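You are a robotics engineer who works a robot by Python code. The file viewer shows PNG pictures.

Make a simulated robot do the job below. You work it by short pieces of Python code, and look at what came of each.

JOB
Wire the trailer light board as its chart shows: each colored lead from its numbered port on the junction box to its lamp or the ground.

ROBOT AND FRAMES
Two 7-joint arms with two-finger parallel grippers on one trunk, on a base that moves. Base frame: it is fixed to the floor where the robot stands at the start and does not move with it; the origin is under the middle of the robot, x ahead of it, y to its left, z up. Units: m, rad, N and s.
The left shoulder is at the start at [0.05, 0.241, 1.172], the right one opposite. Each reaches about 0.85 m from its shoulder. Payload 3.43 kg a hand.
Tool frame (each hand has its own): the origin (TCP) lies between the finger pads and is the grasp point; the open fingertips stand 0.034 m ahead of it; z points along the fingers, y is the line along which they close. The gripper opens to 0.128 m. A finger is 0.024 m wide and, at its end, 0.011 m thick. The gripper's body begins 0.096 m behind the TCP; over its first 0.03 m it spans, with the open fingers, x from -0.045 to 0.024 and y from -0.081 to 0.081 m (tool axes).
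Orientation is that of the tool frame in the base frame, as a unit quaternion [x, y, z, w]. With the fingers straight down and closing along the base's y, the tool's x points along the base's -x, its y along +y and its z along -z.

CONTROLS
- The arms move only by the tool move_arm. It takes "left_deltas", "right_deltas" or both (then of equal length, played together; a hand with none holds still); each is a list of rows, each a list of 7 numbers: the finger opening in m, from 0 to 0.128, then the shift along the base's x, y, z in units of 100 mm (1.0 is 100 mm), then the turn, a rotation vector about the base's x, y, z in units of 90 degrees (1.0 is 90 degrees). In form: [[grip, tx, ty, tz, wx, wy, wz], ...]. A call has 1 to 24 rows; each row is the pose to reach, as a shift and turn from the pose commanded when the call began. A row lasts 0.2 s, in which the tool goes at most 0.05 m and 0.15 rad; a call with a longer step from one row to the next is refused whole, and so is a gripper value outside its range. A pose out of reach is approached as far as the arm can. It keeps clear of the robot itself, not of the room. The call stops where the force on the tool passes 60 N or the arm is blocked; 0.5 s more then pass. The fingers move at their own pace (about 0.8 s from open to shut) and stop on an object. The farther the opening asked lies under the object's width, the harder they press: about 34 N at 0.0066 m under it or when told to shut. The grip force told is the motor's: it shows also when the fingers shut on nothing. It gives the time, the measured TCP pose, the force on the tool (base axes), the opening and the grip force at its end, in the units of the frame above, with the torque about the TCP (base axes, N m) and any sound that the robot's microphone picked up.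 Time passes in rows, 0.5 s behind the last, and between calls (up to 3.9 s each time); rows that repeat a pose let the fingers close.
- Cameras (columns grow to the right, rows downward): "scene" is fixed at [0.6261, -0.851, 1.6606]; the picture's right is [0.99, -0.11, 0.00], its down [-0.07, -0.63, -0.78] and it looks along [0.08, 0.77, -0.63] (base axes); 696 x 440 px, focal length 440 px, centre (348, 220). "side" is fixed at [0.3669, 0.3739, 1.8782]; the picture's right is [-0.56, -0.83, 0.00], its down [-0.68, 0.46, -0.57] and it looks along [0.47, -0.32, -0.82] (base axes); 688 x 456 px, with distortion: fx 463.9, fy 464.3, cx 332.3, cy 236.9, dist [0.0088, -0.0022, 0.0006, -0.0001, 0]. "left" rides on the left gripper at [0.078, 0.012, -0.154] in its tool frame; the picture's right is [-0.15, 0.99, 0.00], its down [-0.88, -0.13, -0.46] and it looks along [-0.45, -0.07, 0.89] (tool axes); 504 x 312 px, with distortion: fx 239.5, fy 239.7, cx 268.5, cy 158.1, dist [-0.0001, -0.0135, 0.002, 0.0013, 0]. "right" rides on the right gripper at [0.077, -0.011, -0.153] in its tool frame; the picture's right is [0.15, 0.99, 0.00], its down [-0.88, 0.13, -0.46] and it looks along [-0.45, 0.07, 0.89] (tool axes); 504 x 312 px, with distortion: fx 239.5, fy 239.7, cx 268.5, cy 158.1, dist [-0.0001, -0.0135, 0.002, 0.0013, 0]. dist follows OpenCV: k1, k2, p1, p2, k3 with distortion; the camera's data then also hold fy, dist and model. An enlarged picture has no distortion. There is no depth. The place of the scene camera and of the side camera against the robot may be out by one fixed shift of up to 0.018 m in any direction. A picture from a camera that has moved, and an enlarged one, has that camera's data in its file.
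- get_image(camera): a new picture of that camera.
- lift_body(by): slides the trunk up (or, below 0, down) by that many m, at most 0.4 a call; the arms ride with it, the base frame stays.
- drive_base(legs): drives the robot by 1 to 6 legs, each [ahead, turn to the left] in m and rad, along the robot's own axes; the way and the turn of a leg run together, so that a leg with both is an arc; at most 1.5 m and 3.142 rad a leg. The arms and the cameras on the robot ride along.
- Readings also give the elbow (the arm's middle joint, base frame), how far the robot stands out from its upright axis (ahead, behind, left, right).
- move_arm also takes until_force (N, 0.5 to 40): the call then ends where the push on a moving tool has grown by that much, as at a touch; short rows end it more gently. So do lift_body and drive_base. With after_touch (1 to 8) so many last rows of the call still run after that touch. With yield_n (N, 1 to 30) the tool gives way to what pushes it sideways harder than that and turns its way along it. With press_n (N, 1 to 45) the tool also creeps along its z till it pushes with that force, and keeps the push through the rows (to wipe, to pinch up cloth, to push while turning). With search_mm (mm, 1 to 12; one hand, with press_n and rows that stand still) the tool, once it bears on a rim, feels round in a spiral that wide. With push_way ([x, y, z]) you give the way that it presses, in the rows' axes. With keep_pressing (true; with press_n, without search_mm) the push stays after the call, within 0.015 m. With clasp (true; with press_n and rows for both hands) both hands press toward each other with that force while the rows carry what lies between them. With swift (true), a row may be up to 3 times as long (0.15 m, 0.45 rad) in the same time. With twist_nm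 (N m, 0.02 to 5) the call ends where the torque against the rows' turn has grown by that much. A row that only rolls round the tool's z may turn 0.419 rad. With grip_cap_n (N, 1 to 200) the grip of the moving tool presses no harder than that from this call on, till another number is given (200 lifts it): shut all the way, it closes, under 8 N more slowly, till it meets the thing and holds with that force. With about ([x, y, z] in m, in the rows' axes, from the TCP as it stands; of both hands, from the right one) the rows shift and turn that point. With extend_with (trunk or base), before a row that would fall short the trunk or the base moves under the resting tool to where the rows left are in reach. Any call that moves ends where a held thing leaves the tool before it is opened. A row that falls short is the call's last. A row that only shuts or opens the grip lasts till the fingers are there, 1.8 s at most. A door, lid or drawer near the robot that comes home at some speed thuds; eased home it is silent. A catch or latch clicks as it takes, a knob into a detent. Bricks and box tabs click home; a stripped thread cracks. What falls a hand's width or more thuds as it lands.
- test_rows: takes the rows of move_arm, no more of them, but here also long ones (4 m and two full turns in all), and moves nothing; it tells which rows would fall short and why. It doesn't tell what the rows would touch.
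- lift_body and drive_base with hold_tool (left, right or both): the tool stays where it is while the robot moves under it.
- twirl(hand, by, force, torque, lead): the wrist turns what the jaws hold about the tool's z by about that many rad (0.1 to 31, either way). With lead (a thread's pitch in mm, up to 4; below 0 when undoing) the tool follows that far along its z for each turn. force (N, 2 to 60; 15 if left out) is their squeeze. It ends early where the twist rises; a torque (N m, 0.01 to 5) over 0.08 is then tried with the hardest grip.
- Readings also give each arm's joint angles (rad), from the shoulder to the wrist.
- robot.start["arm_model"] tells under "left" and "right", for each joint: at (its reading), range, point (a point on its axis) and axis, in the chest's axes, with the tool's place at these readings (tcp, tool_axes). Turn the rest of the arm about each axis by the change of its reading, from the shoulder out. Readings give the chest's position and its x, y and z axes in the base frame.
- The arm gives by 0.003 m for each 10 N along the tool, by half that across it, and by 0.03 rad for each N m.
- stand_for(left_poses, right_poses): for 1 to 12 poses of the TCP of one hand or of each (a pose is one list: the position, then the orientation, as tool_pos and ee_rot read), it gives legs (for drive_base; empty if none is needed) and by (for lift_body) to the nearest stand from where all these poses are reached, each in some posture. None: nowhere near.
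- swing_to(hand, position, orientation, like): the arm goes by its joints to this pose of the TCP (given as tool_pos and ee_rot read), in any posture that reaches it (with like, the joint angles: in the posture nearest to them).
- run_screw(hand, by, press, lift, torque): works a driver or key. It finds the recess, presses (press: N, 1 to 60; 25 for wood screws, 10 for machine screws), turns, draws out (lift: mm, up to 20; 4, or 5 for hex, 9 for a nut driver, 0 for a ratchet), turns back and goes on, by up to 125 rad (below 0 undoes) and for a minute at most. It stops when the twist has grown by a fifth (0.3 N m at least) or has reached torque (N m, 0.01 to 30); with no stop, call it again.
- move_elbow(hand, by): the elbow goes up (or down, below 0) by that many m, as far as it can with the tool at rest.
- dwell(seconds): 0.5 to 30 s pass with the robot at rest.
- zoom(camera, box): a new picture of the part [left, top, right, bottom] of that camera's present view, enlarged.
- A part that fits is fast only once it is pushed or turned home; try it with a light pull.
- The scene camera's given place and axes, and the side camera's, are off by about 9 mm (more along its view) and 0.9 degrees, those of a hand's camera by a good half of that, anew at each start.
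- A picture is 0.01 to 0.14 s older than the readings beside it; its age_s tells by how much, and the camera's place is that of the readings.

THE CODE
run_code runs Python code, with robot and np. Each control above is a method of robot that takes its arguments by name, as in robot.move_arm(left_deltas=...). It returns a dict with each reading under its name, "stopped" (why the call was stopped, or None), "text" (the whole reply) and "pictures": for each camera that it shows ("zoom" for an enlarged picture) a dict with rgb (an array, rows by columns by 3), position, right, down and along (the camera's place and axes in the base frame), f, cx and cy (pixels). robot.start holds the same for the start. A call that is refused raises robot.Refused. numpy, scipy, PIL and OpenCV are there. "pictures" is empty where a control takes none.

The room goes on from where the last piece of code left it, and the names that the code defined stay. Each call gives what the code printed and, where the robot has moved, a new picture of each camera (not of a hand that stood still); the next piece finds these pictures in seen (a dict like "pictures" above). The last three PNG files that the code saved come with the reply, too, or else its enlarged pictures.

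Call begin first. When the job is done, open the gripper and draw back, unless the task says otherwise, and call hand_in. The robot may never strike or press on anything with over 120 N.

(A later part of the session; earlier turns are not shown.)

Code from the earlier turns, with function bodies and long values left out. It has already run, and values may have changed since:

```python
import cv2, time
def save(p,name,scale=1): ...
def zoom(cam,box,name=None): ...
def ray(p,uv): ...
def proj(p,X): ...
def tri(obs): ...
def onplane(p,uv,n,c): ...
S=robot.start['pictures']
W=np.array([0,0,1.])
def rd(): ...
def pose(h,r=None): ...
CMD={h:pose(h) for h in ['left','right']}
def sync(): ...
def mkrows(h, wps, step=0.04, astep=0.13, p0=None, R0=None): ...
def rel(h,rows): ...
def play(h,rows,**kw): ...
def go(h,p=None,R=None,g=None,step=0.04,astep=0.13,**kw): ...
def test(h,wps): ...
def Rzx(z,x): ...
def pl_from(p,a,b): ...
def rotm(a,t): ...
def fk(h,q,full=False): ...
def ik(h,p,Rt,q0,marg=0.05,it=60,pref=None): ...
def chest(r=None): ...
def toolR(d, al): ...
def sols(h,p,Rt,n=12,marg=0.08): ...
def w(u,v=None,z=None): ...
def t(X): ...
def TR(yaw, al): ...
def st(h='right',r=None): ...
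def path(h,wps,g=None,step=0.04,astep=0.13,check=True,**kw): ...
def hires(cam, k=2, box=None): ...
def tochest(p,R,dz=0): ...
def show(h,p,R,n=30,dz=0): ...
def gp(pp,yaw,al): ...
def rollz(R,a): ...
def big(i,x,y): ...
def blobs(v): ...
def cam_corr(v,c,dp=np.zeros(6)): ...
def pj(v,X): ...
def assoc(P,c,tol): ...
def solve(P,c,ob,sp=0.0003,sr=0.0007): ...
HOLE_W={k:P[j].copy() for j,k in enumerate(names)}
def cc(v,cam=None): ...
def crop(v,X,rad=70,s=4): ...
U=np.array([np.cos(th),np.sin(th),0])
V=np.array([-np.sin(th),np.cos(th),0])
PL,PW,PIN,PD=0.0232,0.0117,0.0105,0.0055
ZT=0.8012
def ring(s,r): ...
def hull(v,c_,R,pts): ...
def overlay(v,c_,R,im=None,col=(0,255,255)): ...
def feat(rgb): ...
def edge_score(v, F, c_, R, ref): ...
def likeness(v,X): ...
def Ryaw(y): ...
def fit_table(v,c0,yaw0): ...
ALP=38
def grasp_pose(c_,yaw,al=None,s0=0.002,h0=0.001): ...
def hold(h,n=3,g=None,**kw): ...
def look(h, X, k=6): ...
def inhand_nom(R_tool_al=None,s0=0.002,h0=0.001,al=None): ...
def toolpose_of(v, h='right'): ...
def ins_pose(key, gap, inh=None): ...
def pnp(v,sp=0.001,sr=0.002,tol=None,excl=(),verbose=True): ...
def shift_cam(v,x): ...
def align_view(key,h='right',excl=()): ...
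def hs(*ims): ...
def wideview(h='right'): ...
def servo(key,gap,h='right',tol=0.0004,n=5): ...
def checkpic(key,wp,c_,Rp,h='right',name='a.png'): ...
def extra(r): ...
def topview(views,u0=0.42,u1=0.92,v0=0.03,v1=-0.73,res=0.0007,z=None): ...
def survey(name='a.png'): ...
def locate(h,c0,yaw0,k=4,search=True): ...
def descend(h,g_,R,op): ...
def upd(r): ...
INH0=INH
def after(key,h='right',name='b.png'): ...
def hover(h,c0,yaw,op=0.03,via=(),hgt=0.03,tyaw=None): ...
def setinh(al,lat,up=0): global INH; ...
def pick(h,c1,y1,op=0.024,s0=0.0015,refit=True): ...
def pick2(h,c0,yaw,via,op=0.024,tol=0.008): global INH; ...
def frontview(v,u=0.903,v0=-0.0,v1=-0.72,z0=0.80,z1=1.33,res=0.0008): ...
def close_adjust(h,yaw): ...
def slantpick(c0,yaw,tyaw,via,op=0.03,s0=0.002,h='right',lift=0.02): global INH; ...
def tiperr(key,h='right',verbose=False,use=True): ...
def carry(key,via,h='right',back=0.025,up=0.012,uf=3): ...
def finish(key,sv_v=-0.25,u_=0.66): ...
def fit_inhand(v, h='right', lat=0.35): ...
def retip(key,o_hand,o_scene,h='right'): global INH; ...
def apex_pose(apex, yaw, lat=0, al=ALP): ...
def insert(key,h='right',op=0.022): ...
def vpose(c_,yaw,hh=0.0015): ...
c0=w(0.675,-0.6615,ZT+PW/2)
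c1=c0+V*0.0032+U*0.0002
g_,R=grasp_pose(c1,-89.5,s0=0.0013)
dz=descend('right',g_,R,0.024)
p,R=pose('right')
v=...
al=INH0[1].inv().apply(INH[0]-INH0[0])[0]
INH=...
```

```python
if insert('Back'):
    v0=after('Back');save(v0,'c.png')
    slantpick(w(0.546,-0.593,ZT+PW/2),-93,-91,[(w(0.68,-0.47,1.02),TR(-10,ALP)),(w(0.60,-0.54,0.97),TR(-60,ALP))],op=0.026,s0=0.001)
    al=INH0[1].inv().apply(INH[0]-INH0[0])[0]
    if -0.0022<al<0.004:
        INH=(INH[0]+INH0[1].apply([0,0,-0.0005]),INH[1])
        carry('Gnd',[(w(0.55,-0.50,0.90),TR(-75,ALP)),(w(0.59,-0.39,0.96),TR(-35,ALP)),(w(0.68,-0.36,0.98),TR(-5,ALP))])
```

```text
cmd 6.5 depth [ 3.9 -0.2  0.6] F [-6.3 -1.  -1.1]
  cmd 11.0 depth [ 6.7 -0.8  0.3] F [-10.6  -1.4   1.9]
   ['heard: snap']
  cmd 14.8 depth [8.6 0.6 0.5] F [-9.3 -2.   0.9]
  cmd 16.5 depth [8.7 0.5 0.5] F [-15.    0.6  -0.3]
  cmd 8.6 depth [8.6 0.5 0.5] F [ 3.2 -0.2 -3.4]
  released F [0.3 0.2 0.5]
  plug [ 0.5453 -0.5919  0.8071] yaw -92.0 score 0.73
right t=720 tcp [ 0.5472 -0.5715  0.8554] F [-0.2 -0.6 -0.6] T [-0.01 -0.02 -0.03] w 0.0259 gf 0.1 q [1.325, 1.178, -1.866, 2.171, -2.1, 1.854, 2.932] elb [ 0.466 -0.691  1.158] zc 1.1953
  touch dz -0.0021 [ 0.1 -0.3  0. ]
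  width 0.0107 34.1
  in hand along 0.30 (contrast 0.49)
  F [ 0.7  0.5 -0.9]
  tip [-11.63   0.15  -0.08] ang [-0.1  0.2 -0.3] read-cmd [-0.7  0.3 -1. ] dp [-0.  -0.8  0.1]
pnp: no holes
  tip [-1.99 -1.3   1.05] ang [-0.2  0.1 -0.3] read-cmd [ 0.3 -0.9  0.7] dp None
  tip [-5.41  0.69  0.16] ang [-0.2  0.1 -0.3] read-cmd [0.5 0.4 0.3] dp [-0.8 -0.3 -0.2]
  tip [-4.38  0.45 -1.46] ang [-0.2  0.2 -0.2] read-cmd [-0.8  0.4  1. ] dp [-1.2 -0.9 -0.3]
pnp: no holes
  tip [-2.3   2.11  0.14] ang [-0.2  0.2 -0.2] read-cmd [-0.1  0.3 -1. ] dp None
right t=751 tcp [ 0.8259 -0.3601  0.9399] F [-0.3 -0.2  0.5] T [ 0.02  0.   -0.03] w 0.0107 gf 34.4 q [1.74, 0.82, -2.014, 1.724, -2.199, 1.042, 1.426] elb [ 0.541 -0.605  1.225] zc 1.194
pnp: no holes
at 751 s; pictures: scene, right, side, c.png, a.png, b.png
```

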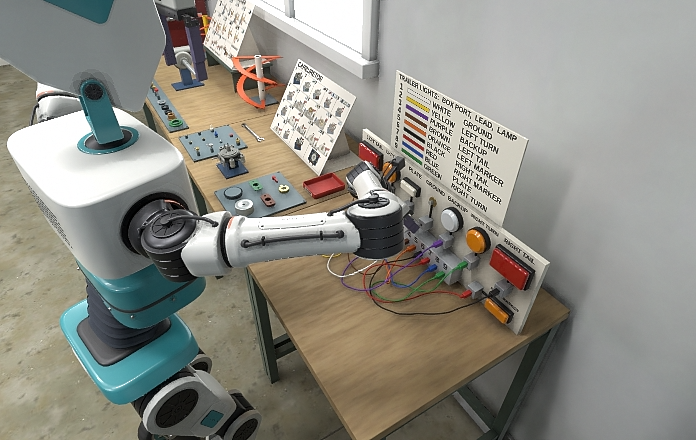

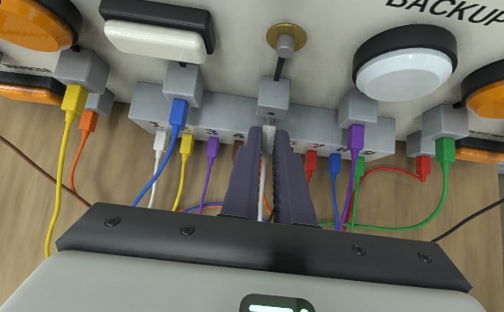

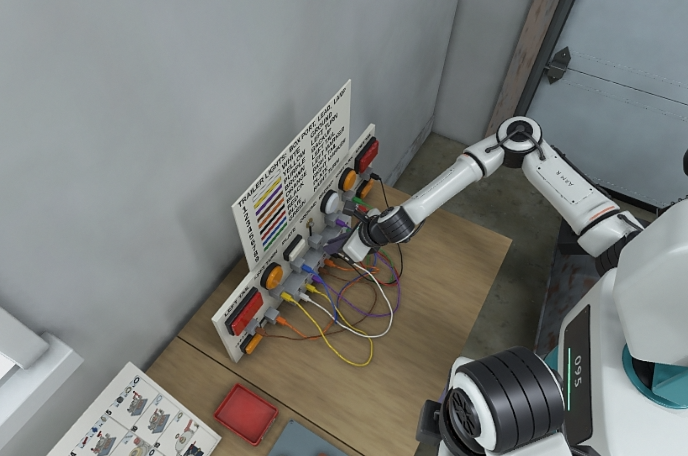

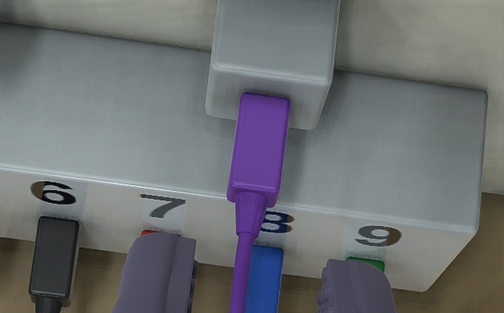

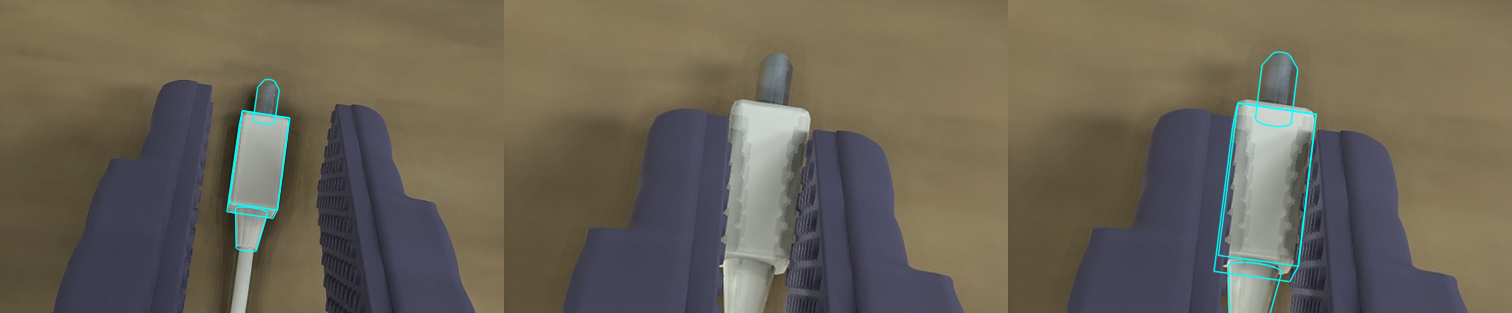

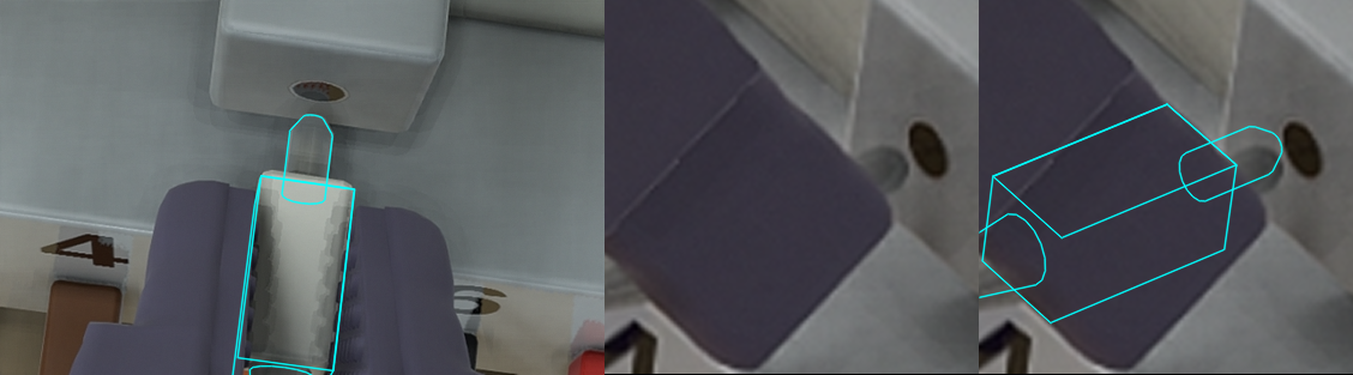

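```python
key='Gnd'
e,wp,c_,Rp=tiperr(key);vz,Cs=checkpic(key,wp,c_,Rp)
tip0=c_+Rp.apply([PL/2+PIN,0,0])
dh=np.array([318,91])/1.2-pj(vz,HOLE_W[key])[0];ds=np.array([323,150])/1.2-pj(Cs,HOLE_W[key])[0];print(dh,ds)
tip,er=tri([(vz,pj(vz,tip0)[0]+np.array([-1,1])/1.2-dh),(Cs,pj(Cs,tip0)[0]+np.array([0,18])/1.2-ds)])
err=t(tip-HOLE_W[key]);print(err*1000,er)
go('right',CMD['right'][0]-w(err+[0.0035,0,0]))
e,wp,c_,Rp=tiperr(key,verbose=True);print(e*1000);vz,Cs=checkpic(key,wp,c_,Rp,name='a.png')
import os;os.remove('b.png')
```

```text
pnp: no holes
[-10.548  -11.1613] [-0.5516  0.9774]
[-3.7234  0.3195 -0.3425] [0.0001, 0.0001]
pnp: no holes
[-3.292  -0.0291 -0.0174]
at 751 s; pictures: scene, side, a.png
```

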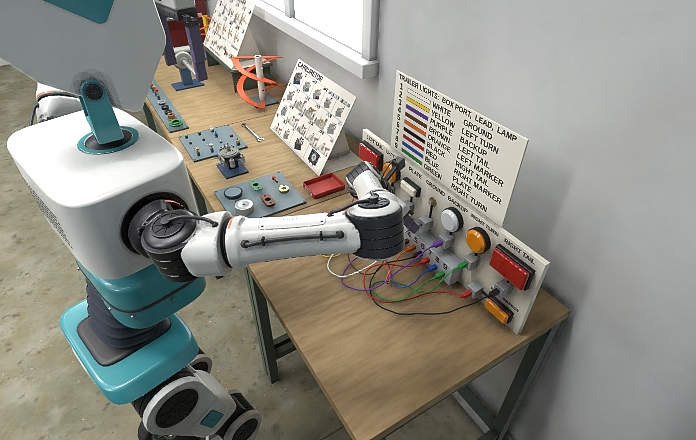

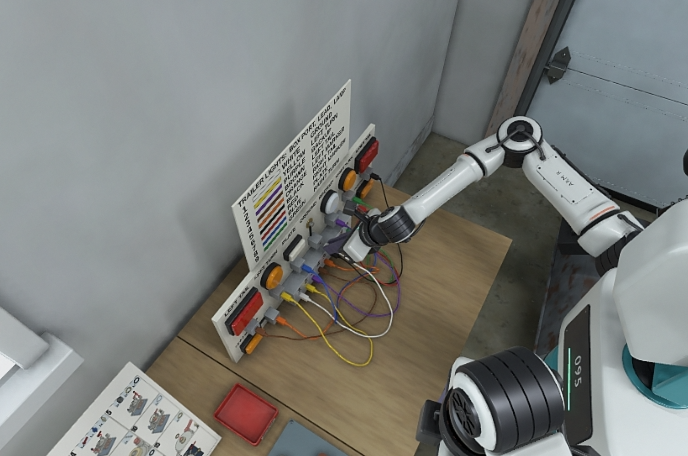

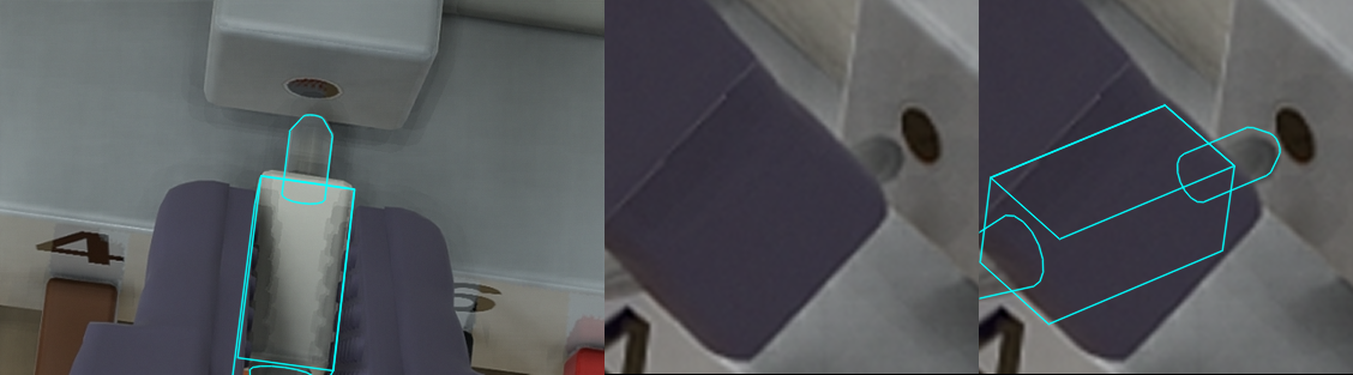

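```python
go('right',CMD['right'][0]+W*0.0005)
finish('Gnd',sv_v=-0.36,u_=0.66)
```

```text
pnp: no holes
  cmd 6.5 depth [3.5 0.2 0.9] F [-4.8  0.3  0.2]
  cmd 11.0 depth [ 5.5 -1.1  1.3] F [-9.1  0.4  1.9]
   ['heard: snap']
  cmd 14.8 depth [9.3 0.  0.4] F [-9.8  0.1  1.4]
  cmd 16.5 depth [9.2 0.1 0.3] F [-14.1  -1.2   2.3]
  cmd 9.0 depth [ 9.4 -0.   0.5] F [ 2.   2.2 -2.1]
  released F [ 0.3  0.3 -0.2]
at 764 s; pictures: scene, right, side, a.png
```

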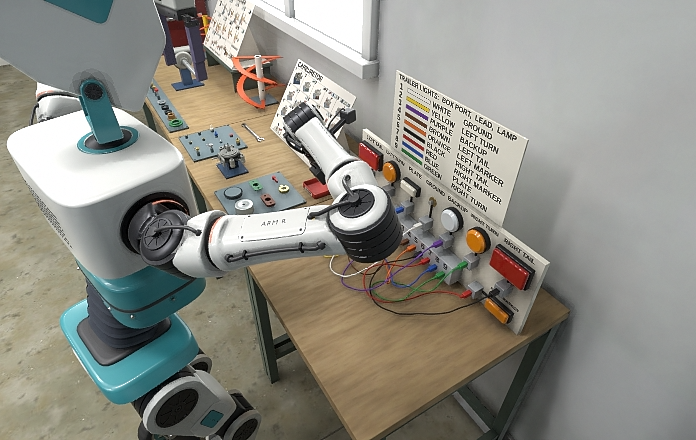

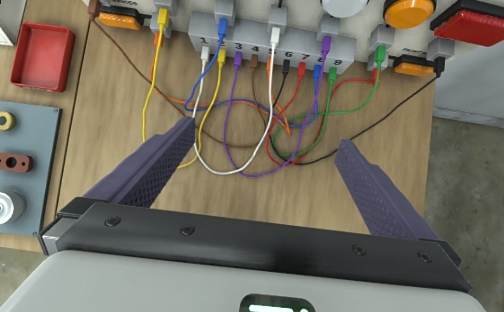

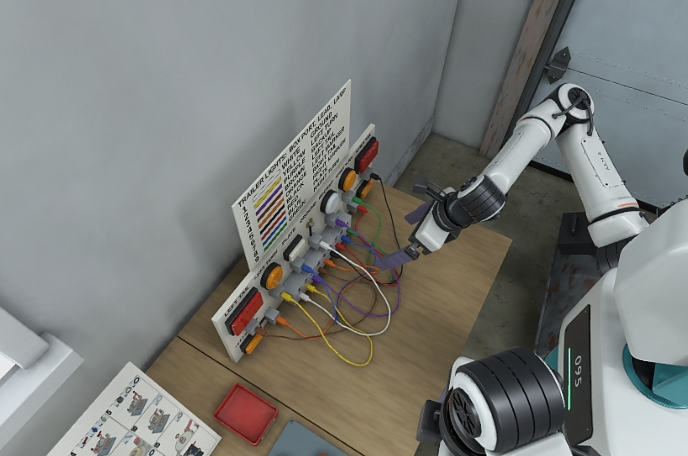

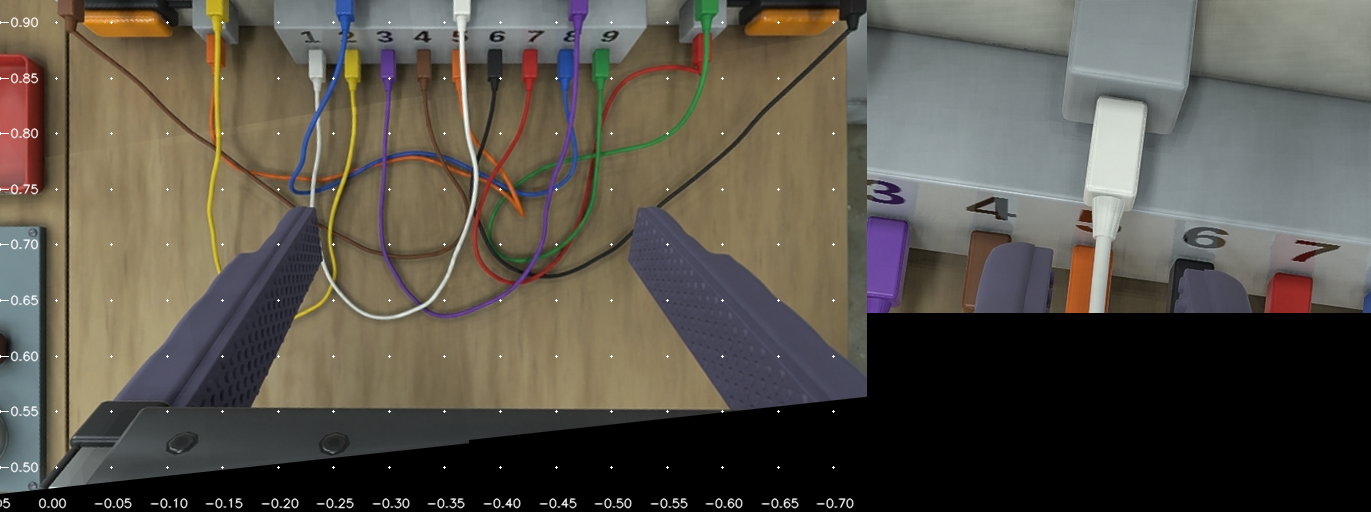

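```python
tiles=[]
for vv,keys in [(-0.16,['LTail','LM','LTurn','1','2','Plate']),(-0.36,['3','4','5','Gnd','6','7']),(-0.53,['Back','8','9','RTurn','RM','RTail'])]:
    path('right',[(w(0.80,vv,1.03),TR(0,33))],g=0.128);st()
    for k in keys:
        v=look('right',HOLE_W[k]-U*0.008,6);d=((HOLE_W[k]-v['position'])@v['along'])
        C=crop(v,HOLE_W[k]-U*0.010,int(0.022*v['f']/d),2);im=cv2.resize(C['rgb'],(230,230),interpolation=cv2.INTER_AREA)
        cv2.putText(im,k,(4,18),0,0.6,(0,255,255),2,cv2.LINE_AA);tiles.append(im)
save(np.vstack([np.hstack(tiles[i:i+6]) for i in (0,6,12)]),'a.png')
```

```text
right t=766 tcp [ 0.7988 -0.1611  1.0303] F [-0.7 -0.  -0.7] T [ 0.02 -0.02  0.04] w 0.1278 gf 0.1 q [1.838, 0.264, -1.868, 1.367, -1.845, 1.288, 1.424] elb [ 0.568 -0.438  1.273] zc 1.1966
right t=767 tcp [ 0.7997 -0.3585  1.0269] F [-0.1  0.2 -1. ] T [-0.   -0.01 -0.03] w 0.1278 gf 0.0 q [1.915, 0.862, -1.934, 1.787, -1.925, 1.211, 1.262] elb [ 0.527 -0.621  1.263] zc 1.1966
right t=768 tcp [ 0.798  -0.5308  1.0299] F [ 0.6 -0.1  0.3] T [ 0.01  0.04 -0.01] w 0.1278 gf 0.1 q [1.963, 1.314, -1.936, 1.812, -1.881, 1.145, 0.822] elb [ 0.436 -0.716  1.228] zc 1.1973
at 768 s; pictures: scene, right, side, a.png
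```

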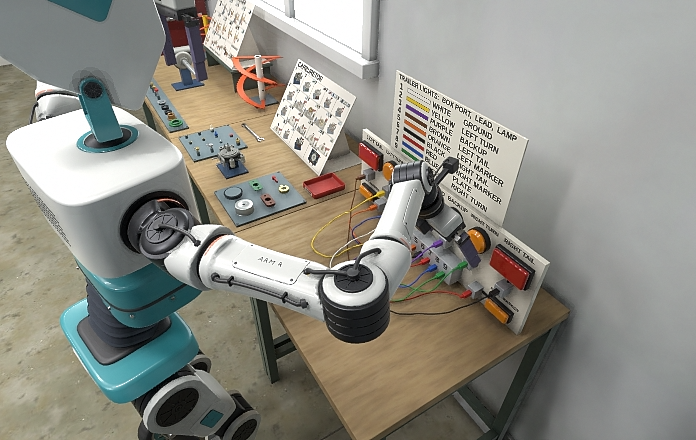

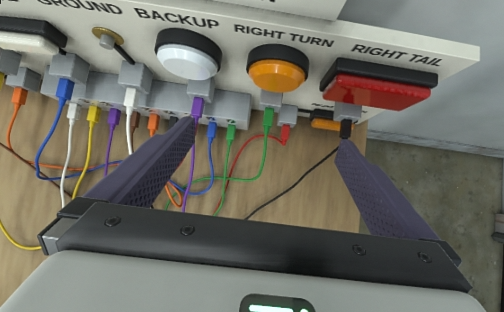

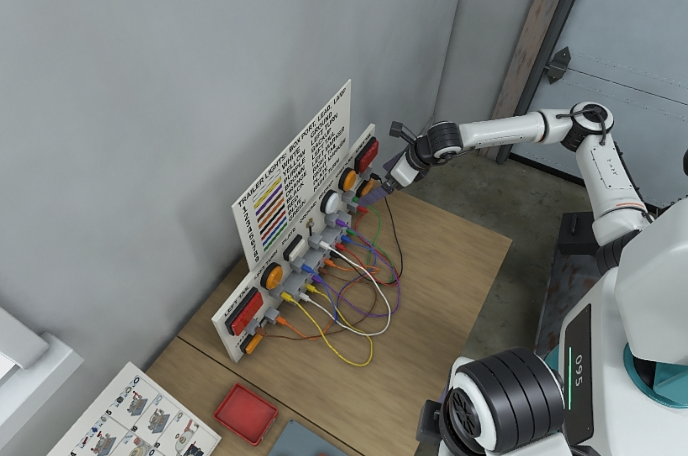

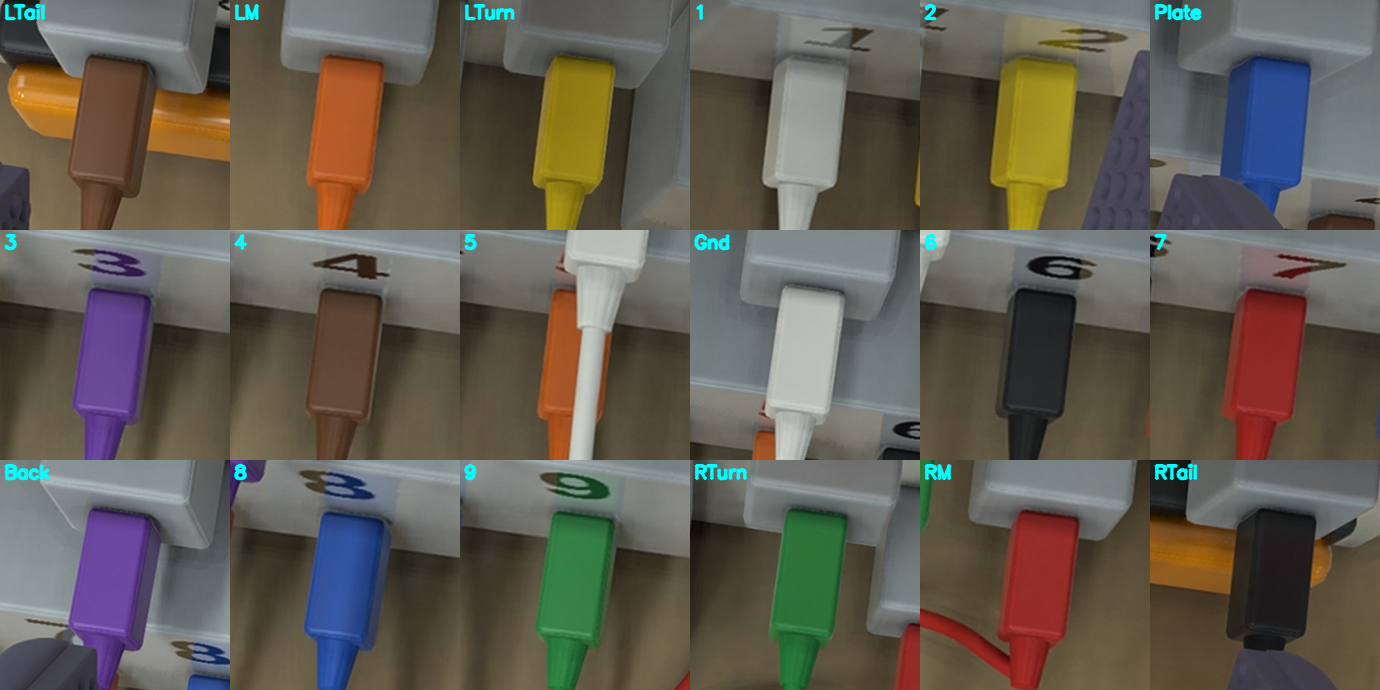

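```python
path('right',[(w(0.68,-0.42,1.10),TR(0,28)),(w(0.56,-0.33,1.18),TR(0,10))],g=0.128);st()
upd(robot.dwell(seconds=5))
s1=robot.get_image(camera='scene')['pictures']['scene'];s2=robot.get_image(camera='side')['pictures']['side']
zoom('side',[200,100,420,385],'b')
zoom('scene',[300,120,560,345],'c')
save(np.vstack([hs(S['scene']['rgb'][:,150:],s1['rgb'][:,150:]),np.pad(hs(S['side']['rgb'][150:,140:],s2['rgb'][150:,140:]),((0,0),(0,0),(0,0)))[:,:1092]]),'a.png')
```

```text
right t=771 tcp [ 0.5612 -0.3283  1.181 ] F [-0.9 -0.6 -1.1] T [ 0.01 -0.   -0.01] w 0.1278 gf 0.1 q [2.346, 0.819, -1.688, 2.039, -1.07, 1.726, 1.473] elb [ 0.483 -0.619  1.35 ] zc 1.1966
at 776 s; pictures: scene, right, side, b.png, c.png, a.png
```

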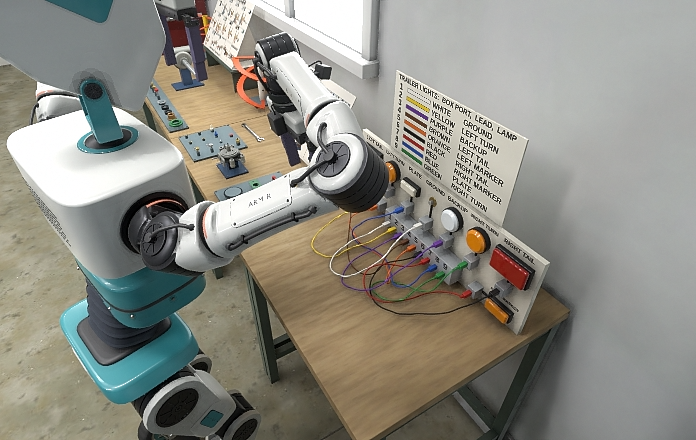

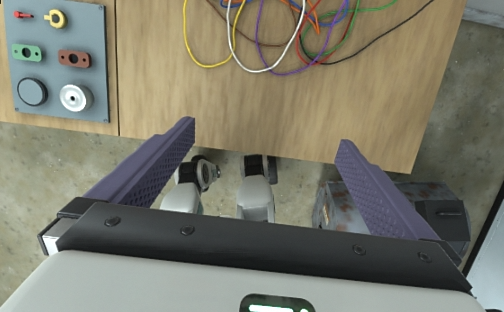

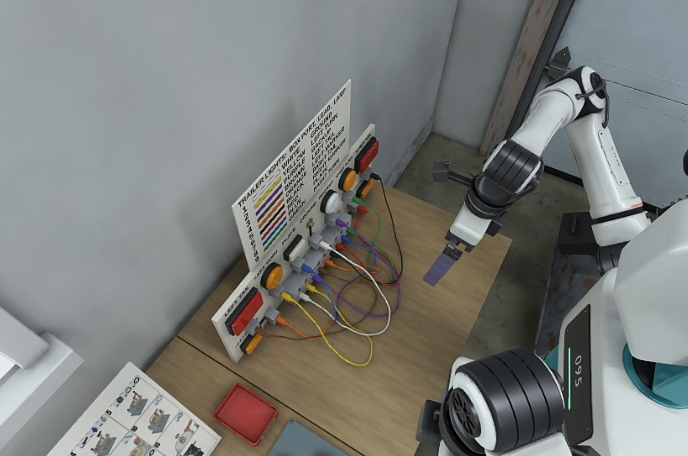

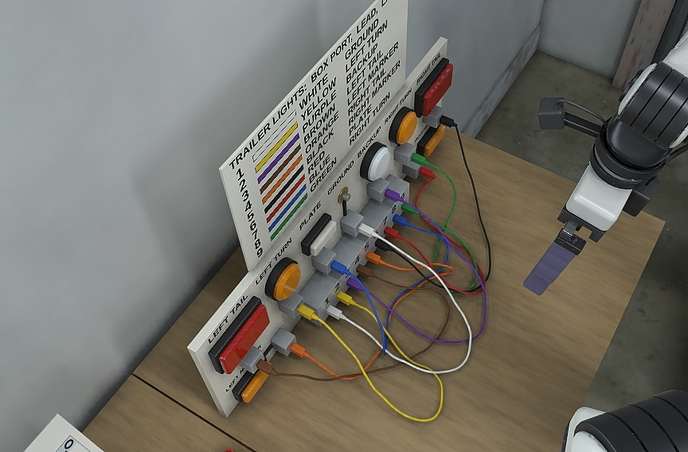

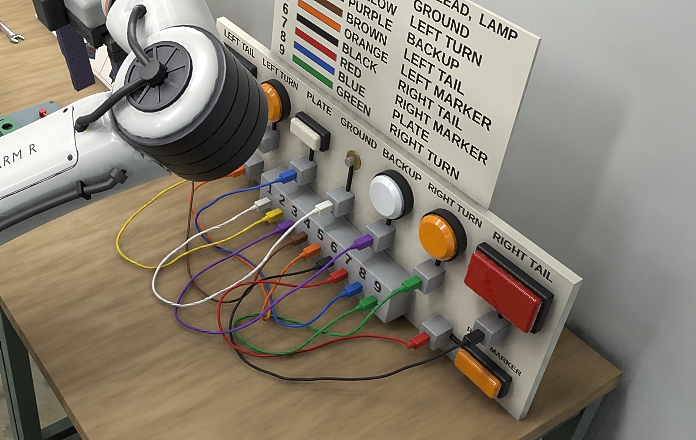

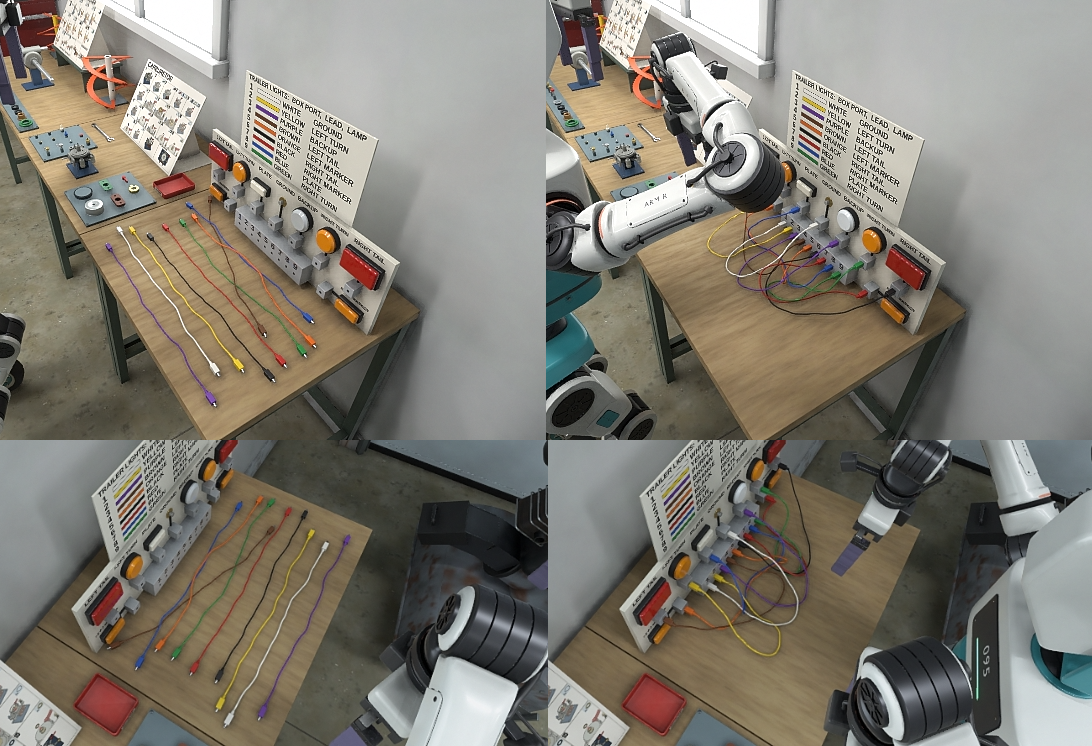

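Request:
hand_in()

```text
Handed in.
```

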